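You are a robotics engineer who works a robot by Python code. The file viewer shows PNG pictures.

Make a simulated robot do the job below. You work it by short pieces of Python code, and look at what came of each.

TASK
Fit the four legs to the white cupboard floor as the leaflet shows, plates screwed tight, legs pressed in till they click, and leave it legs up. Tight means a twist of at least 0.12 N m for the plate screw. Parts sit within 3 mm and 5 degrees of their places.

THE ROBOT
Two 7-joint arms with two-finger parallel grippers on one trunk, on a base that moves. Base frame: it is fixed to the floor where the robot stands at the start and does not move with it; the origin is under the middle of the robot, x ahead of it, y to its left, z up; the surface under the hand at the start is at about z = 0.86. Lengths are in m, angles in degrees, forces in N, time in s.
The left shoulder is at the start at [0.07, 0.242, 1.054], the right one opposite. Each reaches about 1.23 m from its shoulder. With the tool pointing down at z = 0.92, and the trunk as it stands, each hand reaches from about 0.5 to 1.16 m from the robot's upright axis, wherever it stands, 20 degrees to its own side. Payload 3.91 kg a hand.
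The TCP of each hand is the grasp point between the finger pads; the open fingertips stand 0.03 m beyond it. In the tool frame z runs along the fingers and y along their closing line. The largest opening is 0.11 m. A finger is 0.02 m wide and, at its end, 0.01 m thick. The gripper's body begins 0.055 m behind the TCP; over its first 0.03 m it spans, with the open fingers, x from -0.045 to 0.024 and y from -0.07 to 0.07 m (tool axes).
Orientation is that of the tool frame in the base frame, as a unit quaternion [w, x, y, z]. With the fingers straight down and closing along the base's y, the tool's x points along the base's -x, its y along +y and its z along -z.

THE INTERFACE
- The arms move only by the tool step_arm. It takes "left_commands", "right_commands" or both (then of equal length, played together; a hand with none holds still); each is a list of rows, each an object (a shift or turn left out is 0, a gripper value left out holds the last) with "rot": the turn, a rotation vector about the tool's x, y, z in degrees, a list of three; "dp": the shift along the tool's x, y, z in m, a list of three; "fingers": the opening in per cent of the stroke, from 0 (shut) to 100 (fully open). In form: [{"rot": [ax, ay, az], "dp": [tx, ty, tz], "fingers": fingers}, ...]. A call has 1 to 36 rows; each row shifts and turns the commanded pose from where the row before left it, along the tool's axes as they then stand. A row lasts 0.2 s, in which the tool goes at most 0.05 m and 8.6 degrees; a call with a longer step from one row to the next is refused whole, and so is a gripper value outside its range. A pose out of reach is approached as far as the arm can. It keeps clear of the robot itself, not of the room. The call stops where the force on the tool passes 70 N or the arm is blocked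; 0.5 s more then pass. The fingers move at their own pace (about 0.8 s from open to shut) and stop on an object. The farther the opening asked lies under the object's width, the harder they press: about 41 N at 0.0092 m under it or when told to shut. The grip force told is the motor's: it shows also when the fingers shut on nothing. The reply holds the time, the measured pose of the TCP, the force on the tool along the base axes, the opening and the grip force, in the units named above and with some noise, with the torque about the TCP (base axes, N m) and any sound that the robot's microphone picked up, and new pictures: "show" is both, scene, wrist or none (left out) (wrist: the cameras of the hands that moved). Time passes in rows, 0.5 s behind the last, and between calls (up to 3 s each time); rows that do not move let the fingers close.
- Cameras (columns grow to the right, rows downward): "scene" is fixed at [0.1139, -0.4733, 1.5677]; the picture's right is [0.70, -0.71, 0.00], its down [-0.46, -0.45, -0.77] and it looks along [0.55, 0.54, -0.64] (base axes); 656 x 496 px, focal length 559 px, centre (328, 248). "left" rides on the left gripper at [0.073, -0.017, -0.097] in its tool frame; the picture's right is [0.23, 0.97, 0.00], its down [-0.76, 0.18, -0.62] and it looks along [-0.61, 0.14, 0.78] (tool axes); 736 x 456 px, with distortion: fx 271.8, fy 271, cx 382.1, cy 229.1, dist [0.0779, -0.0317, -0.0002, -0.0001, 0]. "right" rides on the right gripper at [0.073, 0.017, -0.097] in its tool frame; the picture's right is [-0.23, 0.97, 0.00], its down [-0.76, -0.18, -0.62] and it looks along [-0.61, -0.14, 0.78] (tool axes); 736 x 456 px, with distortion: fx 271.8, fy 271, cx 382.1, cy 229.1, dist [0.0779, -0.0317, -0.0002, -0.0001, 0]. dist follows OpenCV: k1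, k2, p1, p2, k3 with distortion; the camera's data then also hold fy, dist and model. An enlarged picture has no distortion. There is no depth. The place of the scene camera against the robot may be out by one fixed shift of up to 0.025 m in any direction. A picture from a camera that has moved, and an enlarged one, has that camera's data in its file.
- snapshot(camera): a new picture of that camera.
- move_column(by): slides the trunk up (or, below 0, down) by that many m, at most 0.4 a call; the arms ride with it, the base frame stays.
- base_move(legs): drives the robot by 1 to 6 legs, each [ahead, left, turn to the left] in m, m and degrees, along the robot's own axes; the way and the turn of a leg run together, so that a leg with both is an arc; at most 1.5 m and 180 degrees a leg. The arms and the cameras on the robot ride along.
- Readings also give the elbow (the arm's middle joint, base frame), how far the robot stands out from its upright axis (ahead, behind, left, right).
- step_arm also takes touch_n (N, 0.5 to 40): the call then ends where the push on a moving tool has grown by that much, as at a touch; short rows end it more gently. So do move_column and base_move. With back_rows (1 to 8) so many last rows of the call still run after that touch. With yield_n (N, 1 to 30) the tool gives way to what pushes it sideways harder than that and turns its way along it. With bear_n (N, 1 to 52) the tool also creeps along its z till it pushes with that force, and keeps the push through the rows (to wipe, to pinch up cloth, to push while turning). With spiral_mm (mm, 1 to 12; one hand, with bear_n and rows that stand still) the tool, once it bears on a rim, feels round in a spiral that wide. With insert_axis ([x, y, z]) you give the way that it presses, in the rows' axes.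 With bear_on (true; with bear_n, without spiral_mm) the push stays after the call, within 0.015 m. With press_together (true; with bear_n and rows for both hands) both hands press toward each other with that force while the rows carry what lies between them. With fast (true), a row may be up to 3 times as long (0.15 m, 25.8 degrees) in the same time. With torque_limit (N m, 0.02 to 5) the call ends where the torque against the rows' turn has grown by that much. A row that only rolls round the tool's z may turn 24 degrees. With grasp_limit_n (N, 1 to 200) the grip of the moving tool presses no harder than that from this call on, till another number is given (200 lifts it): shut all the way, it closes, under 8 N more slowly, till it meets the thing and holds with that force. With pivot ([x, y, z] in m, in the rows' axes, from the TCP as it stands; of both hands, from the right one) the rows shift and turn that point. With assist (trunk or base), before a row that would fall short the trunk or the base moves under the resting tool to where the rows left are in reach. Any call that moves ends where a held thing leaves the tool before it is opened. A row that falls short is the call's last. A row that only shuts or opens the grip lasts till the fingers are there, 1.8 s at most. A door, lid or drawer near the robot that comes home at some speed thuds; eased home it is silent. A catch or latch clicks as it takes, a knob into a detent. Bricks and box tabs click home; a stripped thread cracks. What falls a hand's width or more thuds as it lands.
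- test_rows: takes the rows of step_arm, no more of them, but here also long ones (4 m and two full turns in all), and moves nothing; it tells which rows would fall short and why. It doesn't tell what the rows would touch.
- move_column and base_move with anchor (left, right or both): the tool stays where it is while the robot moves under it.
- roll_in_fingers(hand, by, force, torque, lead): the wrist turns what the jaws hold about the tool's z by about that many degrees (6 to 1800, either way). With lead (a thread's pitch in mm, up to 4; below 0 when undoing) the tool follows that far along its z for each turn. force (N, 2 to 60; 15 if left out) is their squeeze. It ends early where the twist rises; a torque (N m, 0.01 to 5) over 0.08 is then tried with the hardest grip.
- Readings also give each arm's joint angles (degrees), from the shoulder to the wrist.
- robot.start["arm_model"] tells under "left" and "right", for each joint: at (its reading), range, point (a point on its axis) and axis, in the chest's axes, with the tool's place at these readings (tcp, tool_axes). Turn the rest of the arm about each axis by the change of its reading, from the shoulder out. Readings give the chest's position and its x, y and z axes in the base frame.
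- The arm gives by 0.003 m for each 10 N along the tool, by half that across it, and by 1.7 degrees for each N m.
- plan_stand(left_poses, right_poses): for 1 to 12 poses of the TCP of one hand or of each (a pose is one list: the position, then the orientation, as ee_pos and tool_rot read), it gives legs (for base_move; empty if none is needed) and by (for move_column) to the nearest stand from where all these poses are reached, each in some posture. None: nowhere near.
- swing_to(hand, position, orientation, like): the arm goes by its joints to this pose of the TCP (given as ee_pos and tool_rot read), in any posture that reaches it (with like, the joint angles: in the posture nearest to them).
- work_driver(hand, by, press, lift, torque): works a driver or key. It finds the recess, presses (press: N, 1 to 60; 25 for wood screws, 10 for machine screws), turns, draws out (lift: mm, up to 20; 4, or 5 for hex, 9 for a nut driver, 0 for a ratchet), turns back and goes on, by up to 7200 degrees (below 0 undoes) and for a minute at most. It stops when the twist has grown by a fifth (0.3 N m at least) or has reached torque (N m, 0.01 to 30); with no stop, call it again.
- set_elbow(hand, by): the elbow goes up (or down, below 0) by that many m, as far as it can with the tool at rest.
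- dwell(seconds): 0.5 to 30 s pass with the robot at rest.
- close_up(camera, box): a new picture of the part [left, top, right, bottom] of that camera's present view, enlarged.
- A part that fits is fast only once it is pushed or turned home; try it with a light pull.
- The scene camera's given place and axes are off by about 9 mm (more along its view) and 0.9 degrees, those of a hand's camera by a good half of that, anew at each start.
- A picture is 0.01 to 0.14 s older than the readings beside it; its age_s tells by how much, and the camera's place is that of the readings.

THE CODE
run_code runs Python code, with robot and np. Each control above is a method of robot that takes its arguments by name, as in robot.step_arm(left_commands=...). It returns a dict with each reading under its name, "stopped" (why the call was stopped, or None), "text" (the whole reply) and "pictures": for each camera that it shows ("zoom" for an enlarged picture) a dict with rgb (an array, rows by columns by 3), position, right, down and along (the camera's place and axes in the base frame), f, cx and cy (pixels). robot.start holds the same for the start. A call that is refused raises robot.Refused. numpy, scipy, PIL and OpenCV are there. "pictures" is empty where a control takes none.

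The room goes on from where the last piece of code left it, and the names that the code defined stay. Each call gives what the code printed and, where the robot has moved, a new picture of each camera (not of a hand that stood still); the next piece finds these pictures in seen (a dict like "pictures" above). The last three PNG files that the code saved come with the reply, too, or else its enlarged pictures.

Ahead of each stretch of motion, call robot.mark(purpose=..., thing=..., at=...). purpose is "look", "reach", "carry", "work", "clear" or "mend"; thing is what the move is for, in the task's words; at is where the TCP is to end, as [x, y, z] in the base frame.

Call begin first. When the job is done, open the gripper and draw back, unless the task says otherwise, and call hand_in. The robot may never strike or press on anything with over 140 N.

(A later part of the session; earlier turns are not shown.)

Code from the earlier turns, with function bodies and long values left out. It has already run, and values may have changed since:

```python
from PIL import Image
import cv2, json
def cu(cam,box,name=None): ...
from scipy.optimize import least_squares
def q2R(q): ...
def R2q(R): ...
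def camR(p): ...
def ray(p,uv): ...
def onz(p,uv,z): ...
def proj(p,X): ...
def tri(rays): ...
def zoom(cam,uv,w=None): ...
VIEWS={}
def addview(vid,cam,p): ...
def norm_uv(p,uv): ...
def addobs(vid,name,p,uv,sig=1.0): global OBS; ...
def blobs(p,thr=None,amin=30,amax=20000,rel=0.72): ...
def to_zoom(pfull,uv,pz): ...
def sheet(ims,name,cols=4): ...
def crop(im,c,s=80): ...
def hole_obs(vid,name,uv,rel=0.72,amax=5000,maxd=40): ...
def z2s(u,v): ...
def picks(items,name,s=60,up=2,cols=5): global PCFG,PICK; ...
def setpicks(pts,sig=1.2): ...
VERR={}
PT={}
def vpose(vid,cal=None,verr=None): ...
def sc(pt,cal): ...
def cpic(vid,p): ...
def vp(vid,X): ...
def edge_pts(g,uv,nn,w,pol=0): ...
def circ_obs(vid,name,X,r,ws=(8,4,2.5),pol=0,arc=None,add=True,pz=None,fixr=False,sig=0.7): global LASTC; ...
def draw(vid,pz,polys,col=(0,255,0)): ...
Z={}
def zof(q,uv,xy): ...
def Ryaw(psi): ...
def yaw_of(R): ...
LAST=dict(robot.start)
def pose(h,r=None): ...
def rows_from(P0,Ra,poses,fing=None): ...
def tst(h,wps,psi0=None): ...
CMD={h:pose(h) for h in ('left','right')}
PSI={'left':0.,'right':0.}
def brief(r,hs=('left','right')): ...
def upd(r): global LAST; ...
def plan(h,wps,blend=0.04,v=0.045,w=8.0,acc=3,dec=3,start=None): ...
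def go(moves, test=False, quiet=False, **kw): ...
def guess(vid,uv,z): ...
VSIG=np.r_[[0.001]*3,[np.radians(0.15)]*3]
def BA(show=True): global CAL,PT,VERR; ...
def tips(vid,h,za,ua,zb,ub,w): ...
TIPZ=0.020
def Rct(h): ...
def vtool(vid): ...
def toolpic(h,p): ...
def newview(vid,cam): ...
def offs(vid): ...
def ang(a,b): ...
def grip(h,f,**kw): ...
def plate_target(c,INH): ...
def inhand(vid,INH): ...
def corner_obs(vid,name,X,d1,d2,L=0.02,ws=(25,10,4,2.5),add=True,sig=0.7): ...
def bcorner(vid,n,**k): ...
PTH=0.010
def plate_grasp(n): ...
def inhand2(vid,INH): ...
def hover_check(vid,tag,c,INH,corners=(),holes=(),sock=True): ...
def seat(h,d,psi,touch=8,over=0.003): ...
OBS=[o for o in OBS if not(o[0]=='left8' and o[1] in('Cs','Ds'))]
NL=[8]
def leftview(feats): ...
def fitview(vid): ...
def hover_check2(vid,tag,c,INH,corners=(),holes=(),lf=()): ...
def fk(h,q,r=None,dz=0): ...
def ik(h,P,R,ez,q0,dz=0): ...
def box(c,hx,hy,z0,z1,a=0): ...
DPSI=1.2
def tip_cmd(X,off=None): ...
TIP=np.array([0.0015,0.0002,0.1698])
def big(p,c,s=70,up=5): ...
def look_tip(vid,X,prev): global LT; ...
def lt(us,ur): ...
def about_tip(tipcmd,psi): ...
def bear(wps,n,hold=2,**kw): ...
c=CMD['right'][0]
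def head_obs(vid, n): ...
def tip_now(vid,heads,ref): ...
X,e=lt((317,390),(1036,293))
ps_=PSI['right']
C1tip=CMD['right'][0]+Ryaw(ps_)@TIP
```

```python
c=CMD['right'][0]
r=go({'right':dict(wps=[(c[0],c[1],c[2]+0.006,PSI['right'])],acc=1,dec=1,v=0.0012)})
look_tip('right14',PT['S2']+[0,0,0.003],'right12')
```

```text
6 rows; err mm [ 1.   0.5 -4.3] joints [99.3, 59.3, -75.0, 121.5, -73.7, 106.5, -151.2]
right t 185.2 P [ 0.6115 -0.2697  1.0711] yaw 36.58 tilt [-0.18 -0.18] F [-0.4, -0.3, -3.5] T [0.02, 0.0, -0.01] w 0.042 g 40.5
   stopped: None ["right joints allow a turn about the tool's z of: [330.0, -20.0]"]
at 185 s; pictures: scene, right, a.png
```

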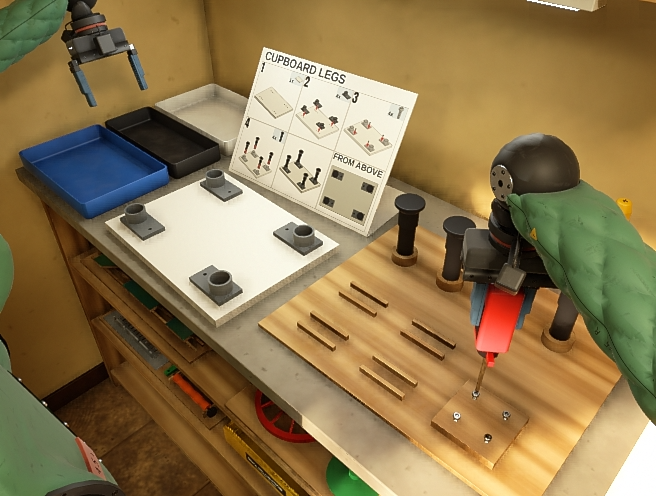

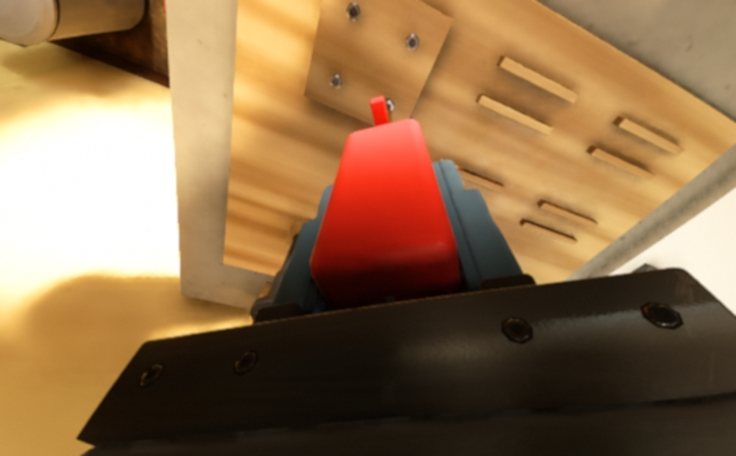

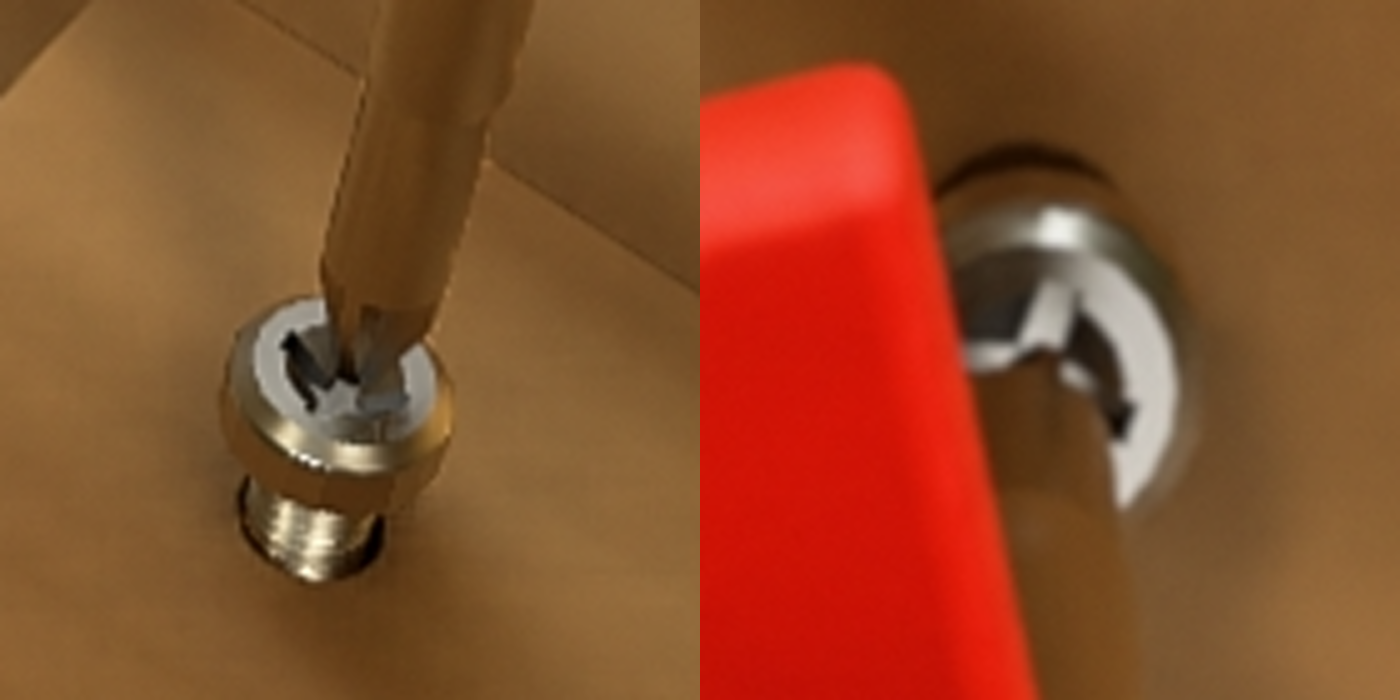

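```python
CMD['right']=(np.r_[CMD['right'][0][:2],pose('right')[0][2]],CMD['right'][1]); c=CMD['right'][0]
for v in('left2','left5','left7'): offs(v)
SPSI=-135; OFFL=np.array([0.0012,-0.0015,0.0052])
def screw_grasp(n): return PT[n]+[0,0,-0.008+TIPZ]
g=screw_grasp('S2')+OFFL
robot.mark(purpose='reach',thing='first plate screw',at=g.tolist())
mv={'right':dict(wps=[(c[0],c[1],1.11,PSI['right']-5),(0.57,-0.56,1.11,DPSI)],blend=0.02),
    'left':dict(wps=[(0.60,0.30,1.06,-105),(g[0],g[1],1.0,SPSI),(g[0],g[1],g[2]+0.022,SPSI)],blend=[0.1,0.05],fingers=26,fat=0.3,dec=4)}
r=go(mv); print(r['left_elbow'],r['right_elbow'])
NL[0]+=1; LV='left%d'%NL[0]; newview(LV,'left'); VERR[LV]=np.zeros(6)
Image.fromarray(zoom('scene',vp('scene0',PT['S2']))['rgb']).save('a.png')
```

```text
left2 vis [ 0.5564 -0.0024  0.9068] cmd-vis [ 1.4 -1.6  5.4] [-0.56 -0.18  0.03] read-vis [-1.  -1.6  5.8] [-0.07 -0.02  0.13]
left5 vis [0.505  0.474  0.9044] cmd-vis [ 1.8 -2.2  5.2] [-0.08 -0.04  0.03] read-vis [ 1.1 -1.5  5.6] [0.01 0.04 0.08]
left7 vis [0.7048 0.4649 0.9184] cmd-vis [ 1.3 -1.5  3.9] [-0.13 -0.17 -0.04] read-vis [ 0.1 -3.2  5. ] [-0.12 -0.01  0.  ]
25 rows; err mm [ 0.  -0.8 -0.4] joints [103.0, 82.8, -74.1, 113.5, -76.4, 115.0, -147.3]
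25 rows; err mm [-3.6  0.6 -4.8] joints [93.7, 3.0, -85.7, 98.5, 93.8, -94.1, -39.2]
right t 191.4 P [ 0.57   -0.5608  1.1096] yaw 1.15 tilt [0.11 0.46] F [-0.1, -0.1, -3.7] T [-0.03, -0.04, 0.01] w 0.042 g 41.0
left t 191.4 P [ 0.6075 -0.2704  0.9299] yaw -134.97 tilt [0.19 0.45] F [-0.1, -0.5, -0.4] T [-0.01, 0.0, 0.01] w 0.0284 g 0.0
   stopped: None ["left joints allow a turn about the tool's z of: [130.0, -210.0]", "right joints allow a turn about the tool's z of: [320.0, -20.0]"]
[0.6138, 0.2326, 1.0901] [0.1646, -0.7722, 1.0887]
at 191 s; pictures: scene, right, left, a.png
```

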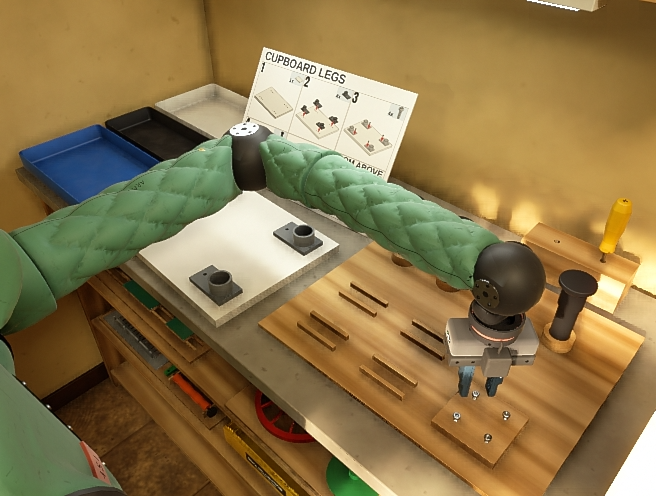

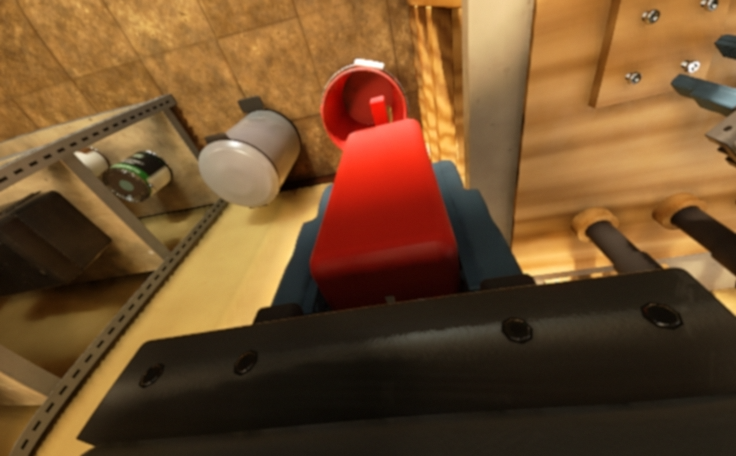

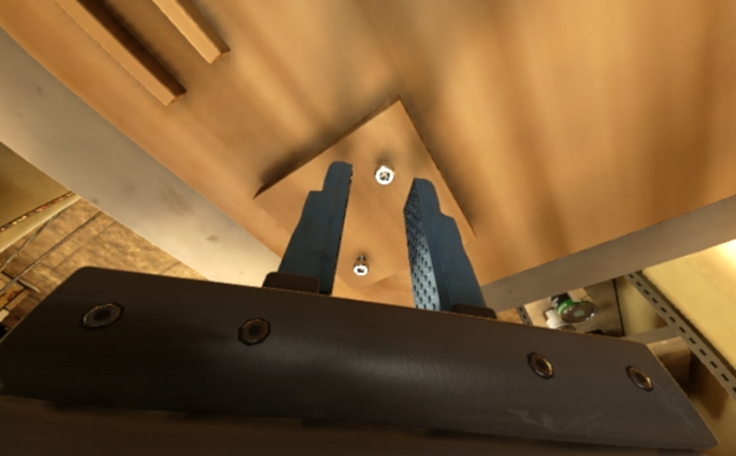

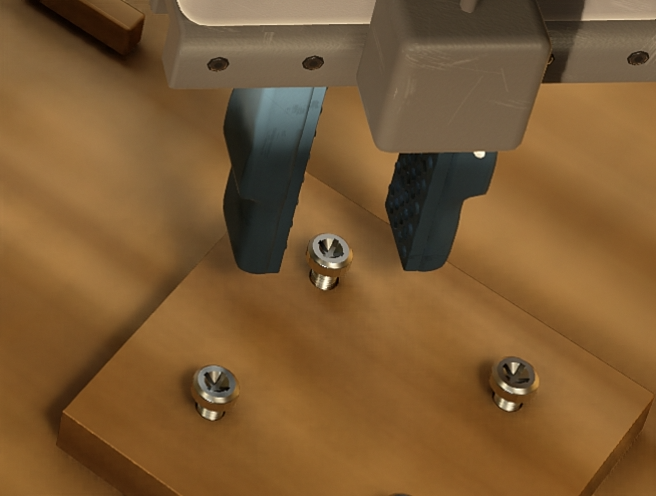

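```python
def head_obs(vid,n,X=None,add=True,rng=14):
    v=VIEWS[vid]; X=PT[n] if X is None else X; pz=zoom(v['cam'],vp(vid,X)); q=cpic(vid,pz); g=cv2.GaussianBlur(pz['rgb'].astype(np.float32),(0,0),0.9)
    gx=cv2.Sobel(g,cv2.CV_32F,1,0); gy=cv2.Sobel(g,cv2.CV_32F,0,1)
    th=np.linspace(0,2*np.pi,72,endpoint=False); U=[];N=[]
    for rr,sel in((0.00425,th>-1),(0.00272,np.arange(72)%2==0)):
        uv=np.array([proj(q,X+rr*np.array([np.cos(t),np.sin(t),0])) for t in th]); t=np.roll(uv,-1,0)-np.roll(uv,1,0); nn=np.c_[t[:,1],-t[:,0]]; nn/=np.linalg.norm(nn,axis=1)[:,None]; U.append(uv[sel]);N.append(nn[sel])
    uv=np.vstack(U);nn=np.vstack(N)
    S=np.array([(a,b) for a in np.arange(-rng,rng+.1,0.5) for b in np.arange(-rng,rng+.1,0.5)]); xy=(uv[None]+S[:,None]).astype(np.float32)
    d=cv2.remap(gx,xy[...,0],xy[...,1],cv2.INTER_LINEAR)*nn[None,:,0,None]+cv2.remap(gy,xy[...,0],xy[...,1],cv2.INTER_LINEAR)*nn[None,:,1,None]
    s=S[np.log(np.linalg.norm(d,axis=2)+10).sum(1).argmax()]; c=proj(q,X)+s
    if add: addobs(vid,n,pz,c,0.8)
    global LASTH; LASTH=(pz,c)
    cr=cv2.resize(crop(pz['rgb'],c,70),None,fx=2,fy=2,interpolation=cv2.INTER_CUBIC)
    for u in uv[::2]+s: cv2.circle(cr,tuple(int(x) for x in np.round((u-np.round(c)+70.5)*2-0.5)),1,(0,255,0),-1)
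    return cr
def localfit(vid,free=(),toolf=()):
    # view pose and some free points, the rest of the map fixed; toolf: (tool point, scene zoom, pixel)
    ob=[o for o in OBS if o[0]==vid or o[1] in free]
    def f(x):
        VERR[vid]=x[:6]; r=[x[:6]/VSIG]; pt={n:x[6+3*i:9+3*i] for i,n in enumerate(free)}
        for o in ob:
            P,R=vpose(o[0]); c=R.T@(pt.get(o[1],PT[o[1]])-P); r.append((c[:2]/c[2]-o[2])/o[3])
        Pv,Rv=vtool(vid)
        for X,pz,uv in toolf: r.append((proj(cpic('scene0',pz),Pv+Rv@np.array(X))-uv)/2.0)
        return np.concatenate(r)
    s=least_squares(f,np.concatenate([VERR[vid]]+[PT[n] for n in free]),x_scale=1e-3); VERR[vid]=s.x[:6].copy()
    for i,n in enumerate(free): PT[n]=s.x[6+3*i:9+3*i].copy()
    print('fit',vid,round(s.cost,1),(s.x[:3]*1000).round(1),np.degrees(s.x[3:6]).round(2),s.fun[len(s.fun)-2*len(toolf):].round(1))
PT['S2b']=PT['S2'].copy()
ims=[head_obs('scene0','S2b'),head_obs(LV,'S2b',rng=30),head_obs(LV,'S3',rng=25)]
sheet(ims,'a.png',3)
pz=zoom('scene',vp('scene0',PT['S2']))
localfit(LV,['S2b'],[((-0.0095,-0.0142,0.02),pz,(279,272)),((-0.0095,0.0142,0.02),pz,(404,270))])
off=offs(LV); print((PT['S2b']-PT['S2'])*1000); Pv,Rv=vtool(LV); print(Rv.T@(PT['S2b']-Pv))
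```

```text
fit left11 7.4 [-1.5  0.8  2.3] [-0.06 -0.09  0.  ] [ 1.3 -0.7 -1.9 -0.4]
left11 vis [ 0.6075 -0.2702  0.9241] cmd-vis [ 3.6 -0.9 10.7] [-0.51 -0.04  0.07] read-vis [ 0.  -0.2  5.8] [-0.06 -0.23  0.1 ]
[0.7866 0.341  0.3062]
[0.0028 0.0018 0.0282]
at 191 s; pictures: a.png
```

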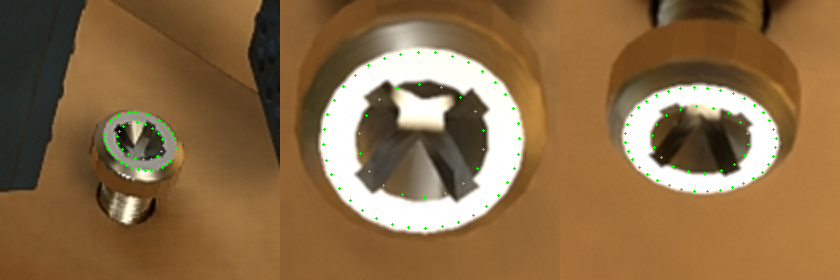

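```python
g=0.5*(screw_grasp('S2')+screw_grasp('S2b'))+off
r=go({'left':dict(wps=[(g[0],g[1],g[2]+0.008,SPSI),(*g,SPSI)],v=0.008,blend=0.004,acc=2,dec=2)})
r=grip('left',0,grasp_limit_n=20)
def lview():
    prev='left%d'%NL[0]; NL[0]+=1; vid='left%d'%NL[0]; newview(vid,'left'); VERR[vid]=np.zeros(6); return vid
LV=lview(); offs(LV)
Image.fromarray(zoom('scene',vp('scene0',PT['S2']),70)['rgb']).save('a.png');Image.fromarray(zoom('left',(378,195))['rgb']).save('b.png')
```

```text
4 rows; err mm [-4.1  2.9 -5.5] joints [92.7, 3.2, -86.5, 98.6, 92.6, -93.4, -39.5]
left t 192.5 P [ 0.6098 -0.2674  0.9129] yaw -134.97 tilt [0.19 0.45] F [-0.4, 0.2, -0.5] T [0.04, 0.0, 0.02] w 0.0284 g 0.1
   stopped: None ["left joints allow a turn about the tool's z of: [130.0, -210.0]"]
left t 193.9 P [ 0.6098 -0.2673  0.9129] yaw -134.97 tilt [0.19 0.45] F [0.9, -0.8, 2.1] T [-0.01, -0.03, 0.03] w 0.0099 g 22.3
   stopped: None ['left_mean force: [0.22, -0.27, 0.97]', 'right_mean force: [0.0, -0.1, -3.24]', "left joints allow a turn about the tool's z of: [130.0, -210.0]"]
left12 vis [ 0.6128 -0.2659  0.9079] cmd-vis [ 1.1 -4.4 10.5] [-0.42  0.04  0.04] read-vis [-3.  -1.4  5. ] [ 0.03 -0.15  0.07]
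at 194 s; pictures: scene, left, a.png, b.png
```

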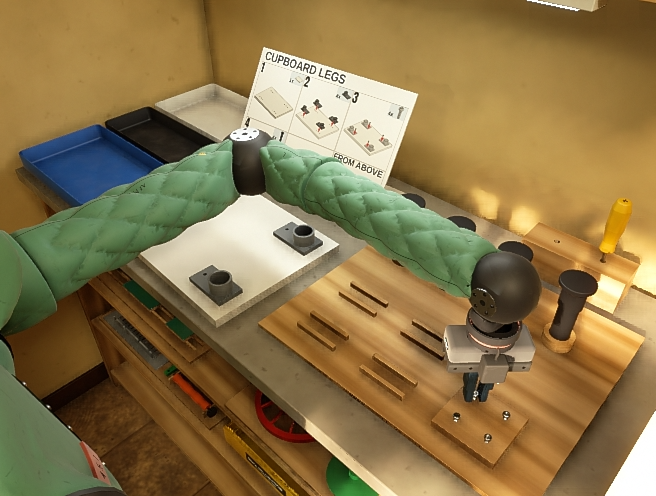

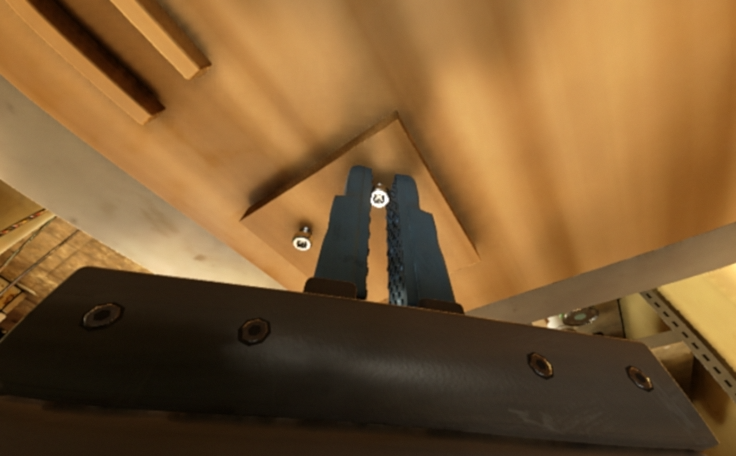

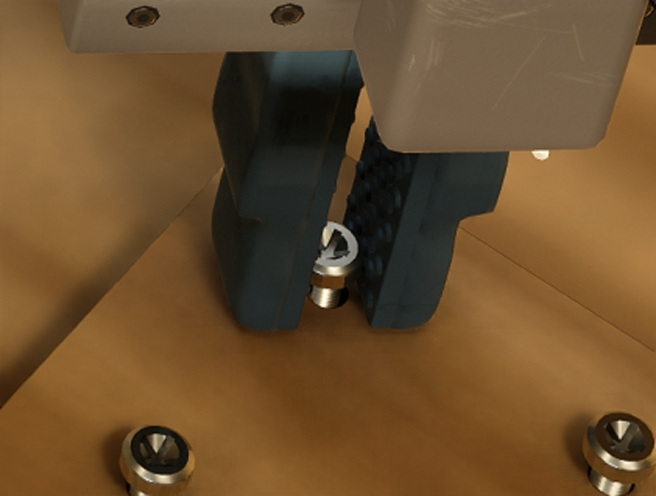

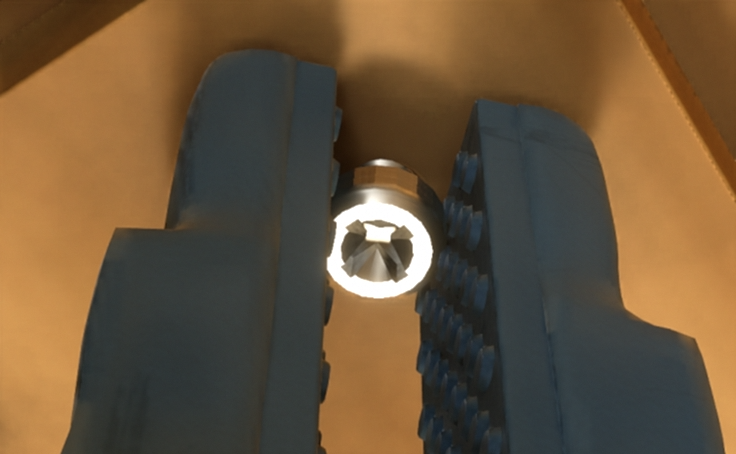

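```python
for n in 'AB':
    if n+'h' not in PT: PT[n+'h']=PT[n+'2']+[0,0,PTH]
print(PT['Ah'],PT['A2'],PT['Dh'],PT['D2'])
OFFL=np.array([0.003,-0.0025,0.0105]); c=CMD['left'][0]
Tc=PT['Ah']+[0,0,0.007+0.0365]+OFFL
robot.mark(purpose='carry',thing='plate screw to the near right plate',at=Tc.tolist())
r=go({'left':dict(wps=[(c[0],c[1],c[2]+0.02,SPSI)],v=0.008,acc=2,dec=1)})
Image.fromarray(zoom('scene',vp('scene0',PT['S2']+[0,0,0.01]),70)['rgb']).save('c.png')
r=go({'left':dict(wps=[(c[0],c[1],0.985,SPSI),(Tc[0],Tc[1],0.995,SPSI),(*Tc,SPSI)],blend=0.03,acc=3,dec=5)})
LV=lview(); offs(LV)
Z['s1']=zoom('scene',vp('scene0',PT['Ah']+[0,0,0.015]),70); Z['l1']=zoom('left',(383,178))
Image.fromarray(Z['s1']['rgb']).save('a.png');Image.fromarray(Z['l1']['rgb']).save('b.png')
```

```text
[0.4971 0.2382 0.8903] [0.4967 0.2379 0.8804] [0.5038 0.4343 0.8902] [0.5032 0.4339 0.8804]
4 rows; err mm [-3.9  2.8 -6.8] joints [93.6, 3.2, -85.3, 98.4, 93.6, -94.4, -39.6]
left t 195.1 P [ 0.61   -0.2675  0.9316] yaw -134.97 tilt [0.19 0.45] F [-0.4, 0.2, 0.6] T [-0.01, 0.01, 0.02] w 0.0099 g 21.6
   stopped: None ["left joints allow a turn about the tool's z of: [130.0, -210.0]"]
17 rows; err mm [-2.5  2.6 -1.7] joints [89.5, 63.5, -77.4, 140.0, 98.6, -98.1, -58.1]
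left t 198.9 P [0.4976 0.2383 0.9426] yaw -134.97 tilt [0.02 0.26] F [-0.5, 0.2, 0.0] T [0.02, -0.01, -0.01] w 0.0099 g 21.8
   stopped: None ["left joints allow a turn about the tool's z of: [110.0, -230.0]"]
left13 vis [0.4992 0.2397 0.9359] cmd-vis [ 0.9 -3.9  8.3] [-0.45 -0.11  0.06] read-vis [-1.6 -1.4  6.7] [-0.2  -0.13  0.09]
at 199 s; pictures: scene, left, c.png, a.png, b.png
```

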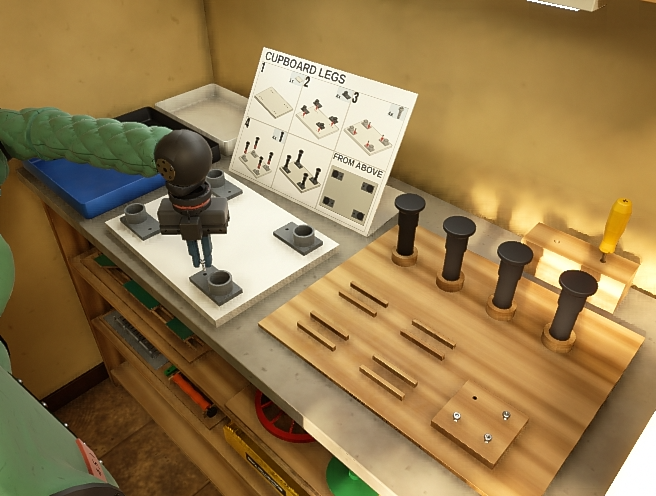

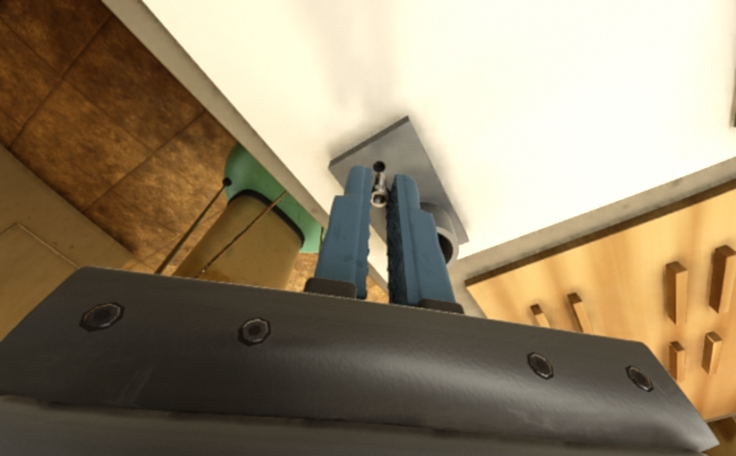

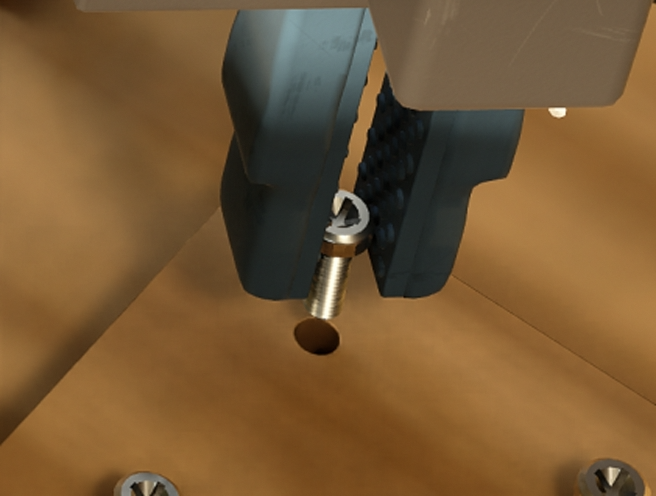

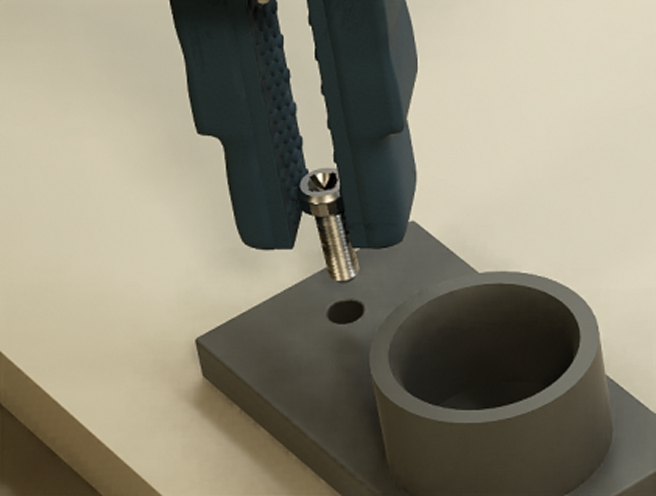

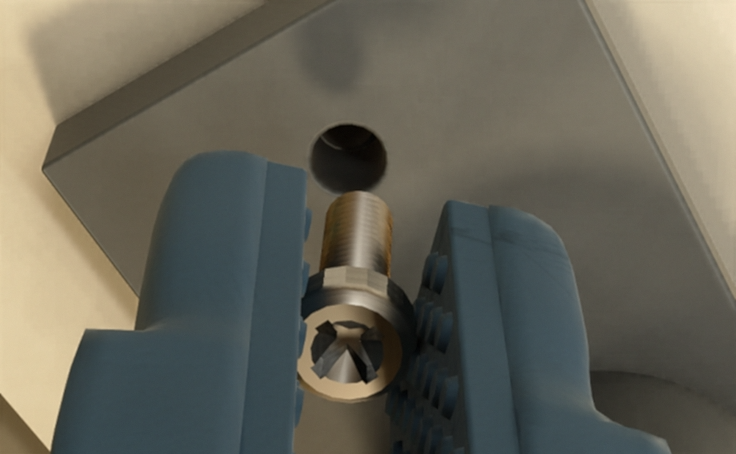

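```python
def screw_hover(c,tag,hs,ts,hl,tl,hole_uv):
    im=circ_obs(LV,c+'h',onz(cpic(LV,Z['l1']),hole_uv,PT[c+'h'][2]),0.0036,pol=1,pz=Z['l1'])
    for n,a,b in((tag+'h',hs,hl),(tag+'t',ts,tl)):
        addobs('scene0',n,Z['s1'],a,1.2); addobs(LV,n,Z['l1'],b,1.5); PT[n]=PT[c+'h']+[0,0,0.02]
    localfit(LV,[tag+'h',tag+'t']); offs(LV); Pv,Rv=vtool(LV)
    print('head-hole',(PT[tag+'h']-PT[c+'h'])*1000,'tip-hole',(PT[tag+'t']-PT[c+'h'])*1000,'pilot-hole',(PT[c+'2']-PT[c+'h'])*1000)
    print('in tool',Rv.T@(PT[tag+'h']-Pv)*1000,Rv.T@(PT[tag+'t']-Pv)*1000)
    th=np.linspace(0,2*np.pi,30); C=np.c_[np.cos(th),np.sin(th),0*th]
    pl=[PT[tag+'h']+0.00425*C,PT[tag+'t']+0.0029*C,PT[c+'h']+0.0036*C]
    sheet([draw('scene0',Z['s1'],pl),draw(LV,Z['l1'],pl)],'a.png',2)
screw_hover('A','U1',(322,182),(343.5,272),(347,352),(358.5,220),(348,159))
```

```text
left13 Ah [0.4981 0.2393 0.8903] r 0.0036 med 0.15
fit left13 0.8 [-0.2  1.1  0.2] [-0.07 -0.02 -0.01] []
left13 vis [0.4984 0.2388 0.9365] cmd-vis [ 1.7 -3.1  7.7] [-0.4  -0.17  0.06] read-vis [-0.8 -0.5  6.1] [-0.15 -0.18  0.09]
head-hole [ 0.0162 -0.4181 33.6273] tip-hole [ 0.5179 -1.1754 10.7318] pilot-hole [-0.4623 -0.3327 -9.8455]
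in tool [-1.6607 -0.0747 12.6238] [-1.9067  0.9763 35.512 ]
at 199 s; pictures: a.png
```

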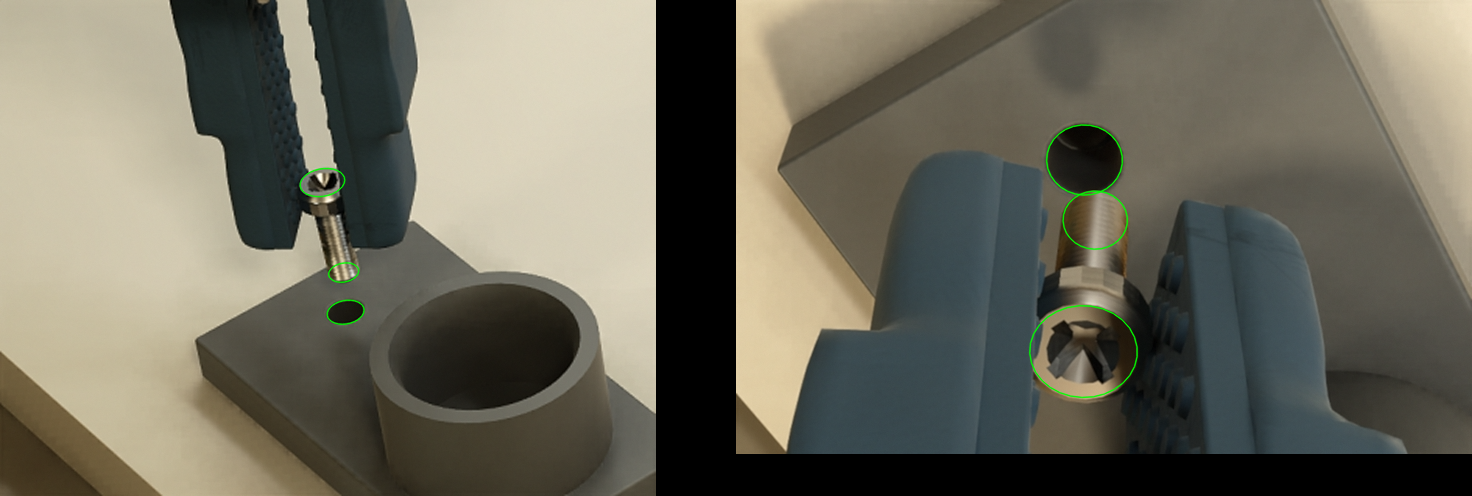

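```python
def drop_in(d,touch=3):
    z0=pose('left')[0][2]; c=CMD['left'][0]; Tc=c+d
    r=go({'left':dict(wps=[(Tc[0],Tc[1],c[2]-0.003,SPSI),(Tc[0],Tc[1],Tc[2]-0.004,SPSI)],v=0.002,blend=0.001,acc=1,dec=1)},touch_n=touch)
    dz=pose('left')[0][2]-z0; print('went down',dz*1000,'of',d[2]*1000)
    if r['stopped']: CMD['left']=(np.r_[Tc[:2],pose('left')[0][2]],Ryaw(SPSI))
    return r
r=drop_in(np.array([-0.00075,0.001,-0.0206]))
LV=lview()
Z['s1']=zoom('scene',vp('scene0',PT['Ah']+[0,0,0.015]),70); Z['l1']=zoom('left',(383,178))
Image.fromarray(Z['s1']['rgb']).save('a.png');Image.fromarray(Z['l1']['rgb']).save('b.png')
```

```text
13 rows; err mm [-2.6  1.4  2.4] joints [87.6, 63.8, -78.3, 140.4, 96.1, -97.1, -58.2]
left t 201.9 P [0.4968 0.2381 0.9221] yaw -134.97 tilt [0.19 0.45] F [-0.8, 0.4, -0.2] T [0.05, 0.01, -0.04] w 0.0099 g 21.5
   stopped: stopped in row 12 (left hand): the force on the tool changed by as much as was asked; the commanded pose now lies on the row's line, as far along as the tool got ["left joints allow a turn about the tool's z of: [110.0, -230.0]", "stopped in row 12 (left hand): the force on the tool changed by as much as was asked; the commanded pose now lies on the row's line, as far along as the tool got"]
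went down -20.499999999999964 of -20.6
at 202 s; pictures: scene, left, a.png, b.png
```

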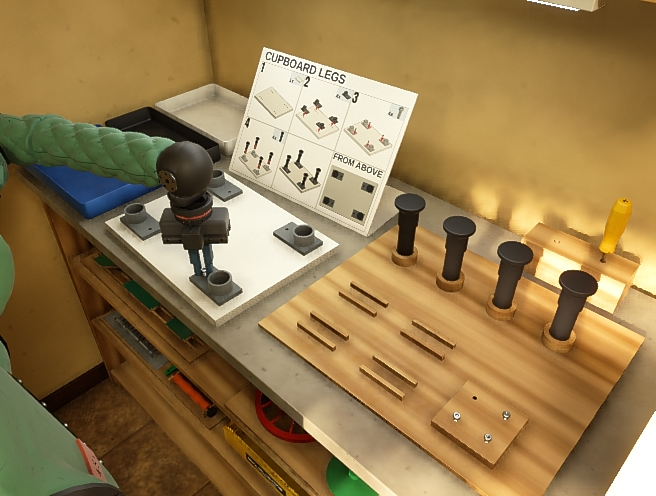

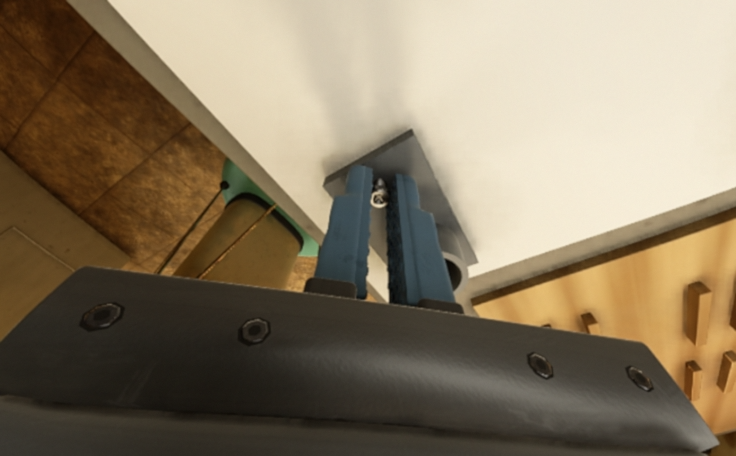

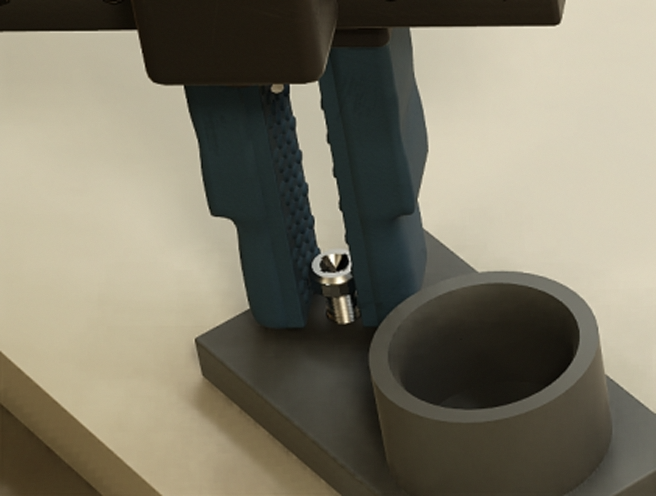

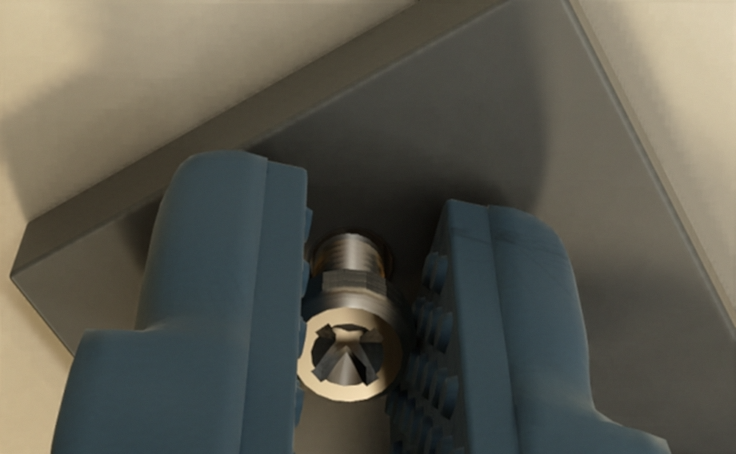

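```python
robot.mark(purpose='work',thing='plate screw of the near right plate',at=CMD['left'][0].tolist())
def twist(by,piv,n=3,step=20,pre=2):
    # clockwise from above by 'by' degrees about the tool-frame point piv
    P,R=CMD['left']; k=int(np.ceil(abs(by)/step)); A=P+R@piv; ps=[(P,R)]*pre
    rows=[{'dp':[0,0,0]}]*pre+[{'rot':[0,0,by/k]}]*k
    kw=dict(bear_n=n) if n else {}
    if np.linalg.norm(piv)>1e-4: kw['pivot']=[float(x) for x in piv]
    r=upd(robot.step_arm(left_commands=rows,**kw)); brief(r,['left'])
    PSI['left']-=by; Rn=Ryaw(PSI['left']); Pn=A-Rn@piv
    CMD['left']=(np.r_[Pn[:2],pose('left')[0][2]],Rn); return r
try: r=twist(100,np.array([-0.0017,0.0,0]))
except robot.Refused as e:
    print(e); r=twist(100,np.array([-0.0017,0.0,0]),step=8.5)
r=upd(robot.step_arm(left_commands=[{'dp':[0,0,-0.0012]}]*2+[{'dp':[0,0,0]}]*3)); brief(r,['left'])
Z['s1']=zoom('scene',vp('scene0',PT['Ah']+[0,0,0.015]),70); Z['l1']=zoom('left',(383,178))
Image.fromarray(Z['s1']['rgb']).save('a.png');Image.fromarray(Z['l1']['rgb']).save('b.png')
```

```text
left t 204.0 P [0.496  0.2357 0.9209] yaw 124.82 tilt [0.11 0.46] F [0.5, 3.6, 0.0] T [0.08, -0.02, -0.03] w 0.0097 g 21.3
   stopped: None ["left joints allow a turn about the tool's z of: [10.0, -330.0]"]
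left t 205.1 P [0.4962 0.2352 0.9209] yaw 124.97 tilt [0.11 0.46] F [1.5, 2.3, -4.9] T [0.05, -0.04, -0.02] w 0.0097 g 21.8
   stopped: None ['left_mean force: [1.77, 2.28, -5.62]', 'right_mean force: [-0.17, 0.22, -3.23]', "left joints allow a turn about the tool's z of: [10.0, -330.0]"]
at 205 s; pictures: scene, left, a.png, b.png
```

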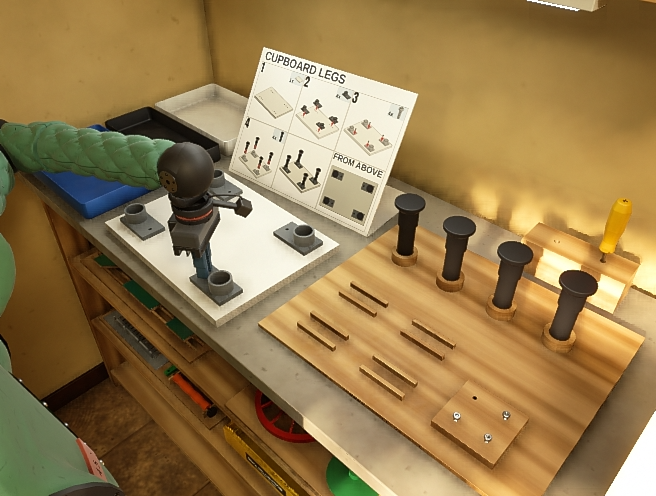

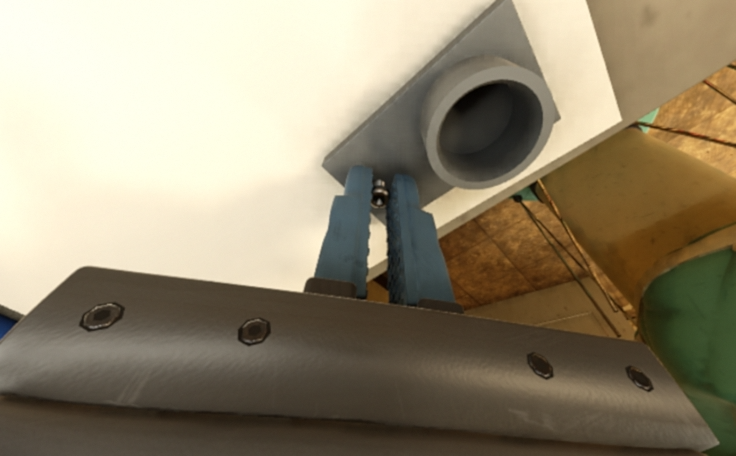

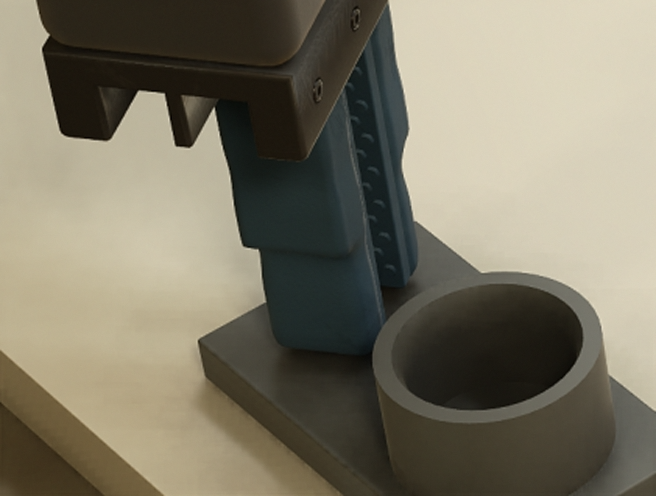

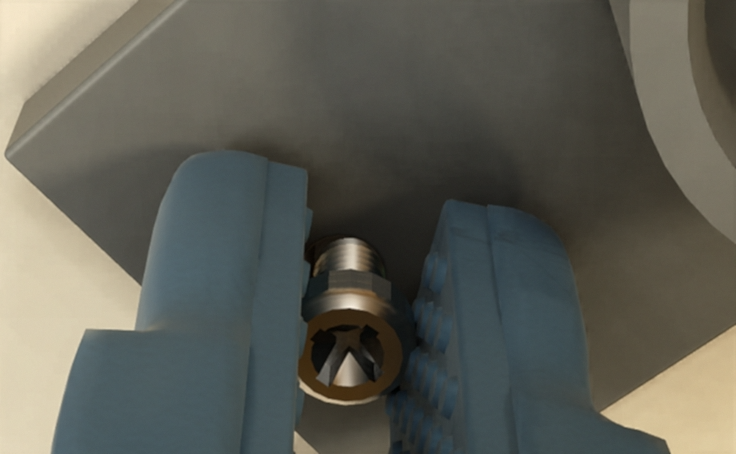

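```python
def next_screw(n,what):
    global LV
    c=CMD['left'][0]
    robot.mark(purpose='clear',thing='started plate screw',at=[c[0],c[1],0.98])
    r=grip('left',22); CMD['left']=(pose('left')[0]+[0.002,-0.0005,0],Ryaw(PSI['left'])); c=CMD['left'][0]
    g=screw_grasp(n)+[0.002,-0.001,0.008]
    robot.mark(purpose='reach',thing=what,at=g.tolist())
    r=go({'left':dict(wps=[(c[0],c[1],0.995,PSI['left']),(g[0],g[1],0.985,SPSI),(g[0],g[1],g[2]+0.016,SPSI)],blend=0.03,dec=5,fingers=26,fat=0.4)})
    LV=lview()
def screw_check(n,others):
    ims=[head_obs(LV,n,rng=35)]+[head_obs(LV,o,rng=30) for o in others]
    fitview(LV); off=offs(LV); Pv,Rv=vtool(LV); print('head in tool',Rv.T@(PT[n]-Pv)*1000)
    pz=zoom('scene',vp('scene0',PT[n])); w=LAST['left_width']/2; Z['s1']=pz
    ims2=draw('scene0',pz,[[Pv+Rv@np.array([x,s*w,0.02]) for x in(-0.0095,0.0095)] for s in(-1,1)])
    sheet(ims,'a.png',len(ims)); Image.fromarray(ims2).save('b.png'); return off
next_screw('S1','second plate screw')
print({n:vp(LV,PT[n]).round() for n in('S1','S3','S4')})
off=screw_check('S1',[])
Image.fromarray(zoom('scene',vp('scene0',PT['Ah']+[0,0,0.01]),70)['rgb']).save('c.png')
```

```text
left t 206.9 P [0.4974 0.2357 0.9192] yaw 124.98 tilt [0.06 0.61] F [0.7, 0.9, -0.4] T [-0.01, 0.02, 0.01] w 0.0238 g 0.1
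   stopped: None ['left_mean force: [-0.34, 0.33, -0.09]', 'right_mean force: [-0.09, 0.0, -3.26]', "left joints allow a turn about the tool's z of: [10.0, -330.0]"]
18 rows; err mm [-4.3 -1.4  0.2] joints [95.0, 2.5, -86.5, 103.5, 95.3, -92.3, -34.0]
left t 211.0 P [ 0.5577 -0.2726  0.9318] yaw -135.23 tilt [0.02 0.26] F [-0.1, -0.5, 0.3] T [-0.01, 0.0, 0.01] w 0.0286 g 0.0
   stopped: None ["left joints allow a turn about the tool's z of: [130.0, -210.0]"]
{'S1': array([379., 178.]), 'S3': array([423., 239.]), 'S4': array([505., 202.])}
fit left15 2.0 [-0.9  1.6  0.3] [-0.09 -0.05 -0.01]
left15 vis [ 0.5589 -0.2716  0.927 ] cmd-vis [3.2 0.4 4.5] [-0.26 -0.18  0.35] read-vis [-1.2 -1.   4.8] [-0.01 -0.19  0.12]
head in tool [ 1.7627  0.0177 31.4593]
at 211 s; pictures: scene, left, a.png, b.png, c.png
```

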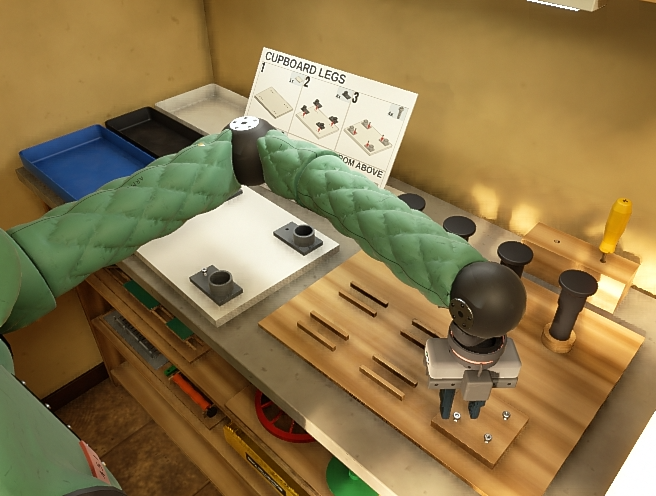

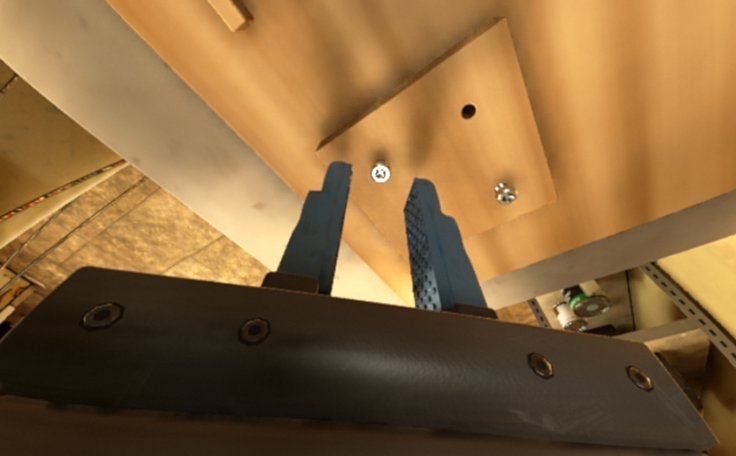

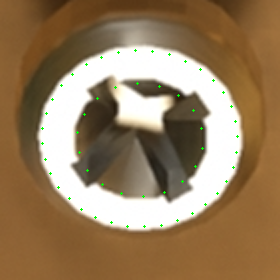

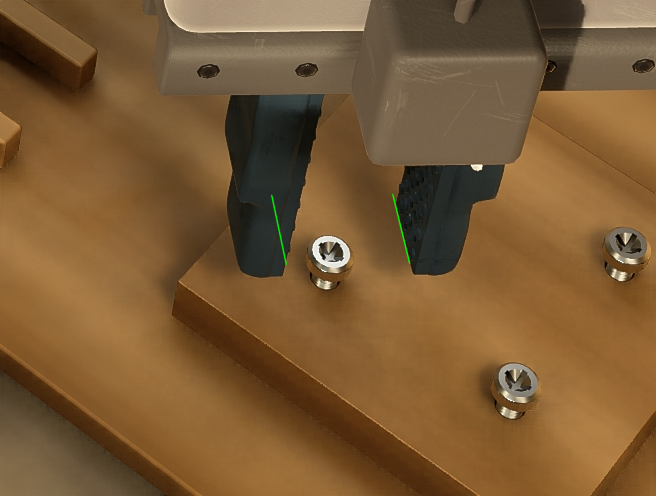

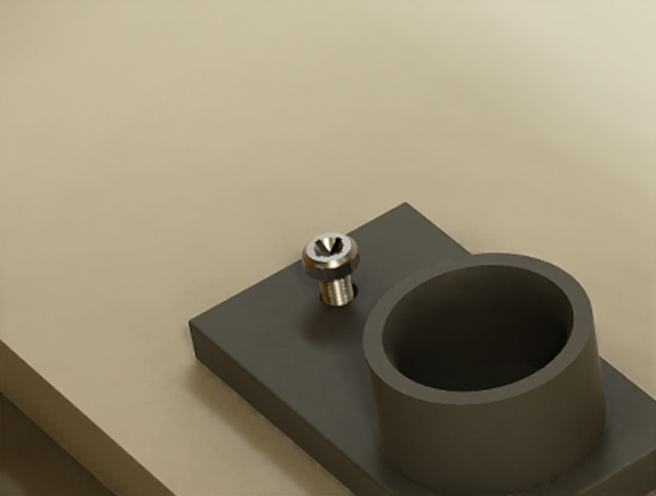

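```python
def take_screw(n,fa,fb,c,what,bias=(-0.0007,-0.0007,0)):
    global LV
    w=LAST['left_width']/2
    localfit(LV,[],[((-0.0095,-w,0.02),Z['s1'],fa),((-0.0095,w,0.02),Z['s1'],fb)]); off=offs(LV); Pv,Rv=vtool(LV); print('head in tool',Rv.T@(PT[n]-Pv)*1000)
    g=screw_grasp(n)+off+bias
    r=go({'left':dict(wps=[(g[0],g[1],g[2]+0.008,SPSI),(*g,SPSI)],v=0.008,blend=0.004,acc=2,dec=2)})
    r=grip('left',0); assert 0.007<r['left_width']<0.0125
    Tc=PT[c+'h']+[0,0,0.005+0.0355]+off+[-0.001,-0.002,-0.001]
    robot.mark(purpose='carry',thing=what,at=Tc.tolist())
    r=go({'left':dict(wps=[(g[0],g[1],0.99,SPSI),(Tc[0],Tc[1],0.995,SPSI),(*Tc,SPSI)],blend=0.03,acc=7,dec=5)})
    LV=lview(); offs(LV)
    Z['s1']=zoom('scene',vp('scene0',PT[c+'h']+[0,0,0.015]),70); Z['l1']=zoom('left',(383,178))
    Image.fromarray(Z['s1']['rgb']).save('a.png');Image.fromarray(Z['l1']['rgb']).save('b.png')
circ_obs('scene0','Bh',PT['Bh'],0.0036,pol=1,ws=(5,3,2.5)); PT['Bh']=LASTC[0].copy()
take_screw('S1',(284,276),(413,274),'B','plate screw to the far right plate')
```

```text
scene0 Bh [0.6968 0.2307 0.8903] r 0.0035 med 0.02
fit left15 7.9 [-0.9  1.1  2.9] [-0.08 -0.04 -0.01] [ 1.3 -0.9 -1.6 -0.4]
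left15 vis [ 0.5582 -0.2726  0.9247] cmd-vis [3.8 1.4 6.8] [-0.27 -0.16  0.34] read-vis [-0.5  0.   7.1] [-0.01 -0.18  0.12]
head in tool [ 2.9209 -0.2515 29.1601]
4 rows; err mm [-5.2  1.7  0.1] joints [94.5, 3.0, -88.0, 104.1, 94.4, -91.0, -34.1]
left t 212.3 P [ 0.558  -0.2679  0.9145] yaw -135.23 tilt [0.02 0.26] F [0.5, -0.3, 0.9] T [0.01, 0.01, 0.01] w 0.0286 g 0.1
   stopped: None ["left joints allow a turn about the tool's z of: [130.0, -210.0]"]
left t 213.4 P [ 0.5585 -0.2683  0.9141] yaw -135.33 tilt [-0.17  0.42] F [-1.1, 0.2, 1.9] T [0.0, 0.07, -0.03] w 0.01 g 19.3
   stopped: None ['left_mean force: [0.18, -0.05, 0.47]', 'right_mean force: [-0.25, 0.13, -3.34]', "left joints allow a turn about the tool's z of: [130.0, -210.0]"]
19 rows; err mm [-3.4  0.4  2.1] joints [91.6, 52.9, -83.0, 115.0, 93.7, -97.2, -72.9]
left t 217.7 P [0.6962 0.2305 0.9388] yaw -135.23 tilt [0.14 0.55] F [-0.2, -0.4, 0.1] T [-0.02, 0.04, -0.03] w 0.01 g 18.7
   stopped: None ["left joints allow a turn about the tool's z of: [90.0, -240.0]"]
left16 vis [0.6986 0.2318 0.9334] cmd-vis [ 1.  -1.7  3.3] [-0.53  0.09  0.33] read-vis [-2.4 -1.3  5.4] [ 0.02 -0.05  0.11]
at 218 s; pictures: scene, left, a.png, b.png
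```

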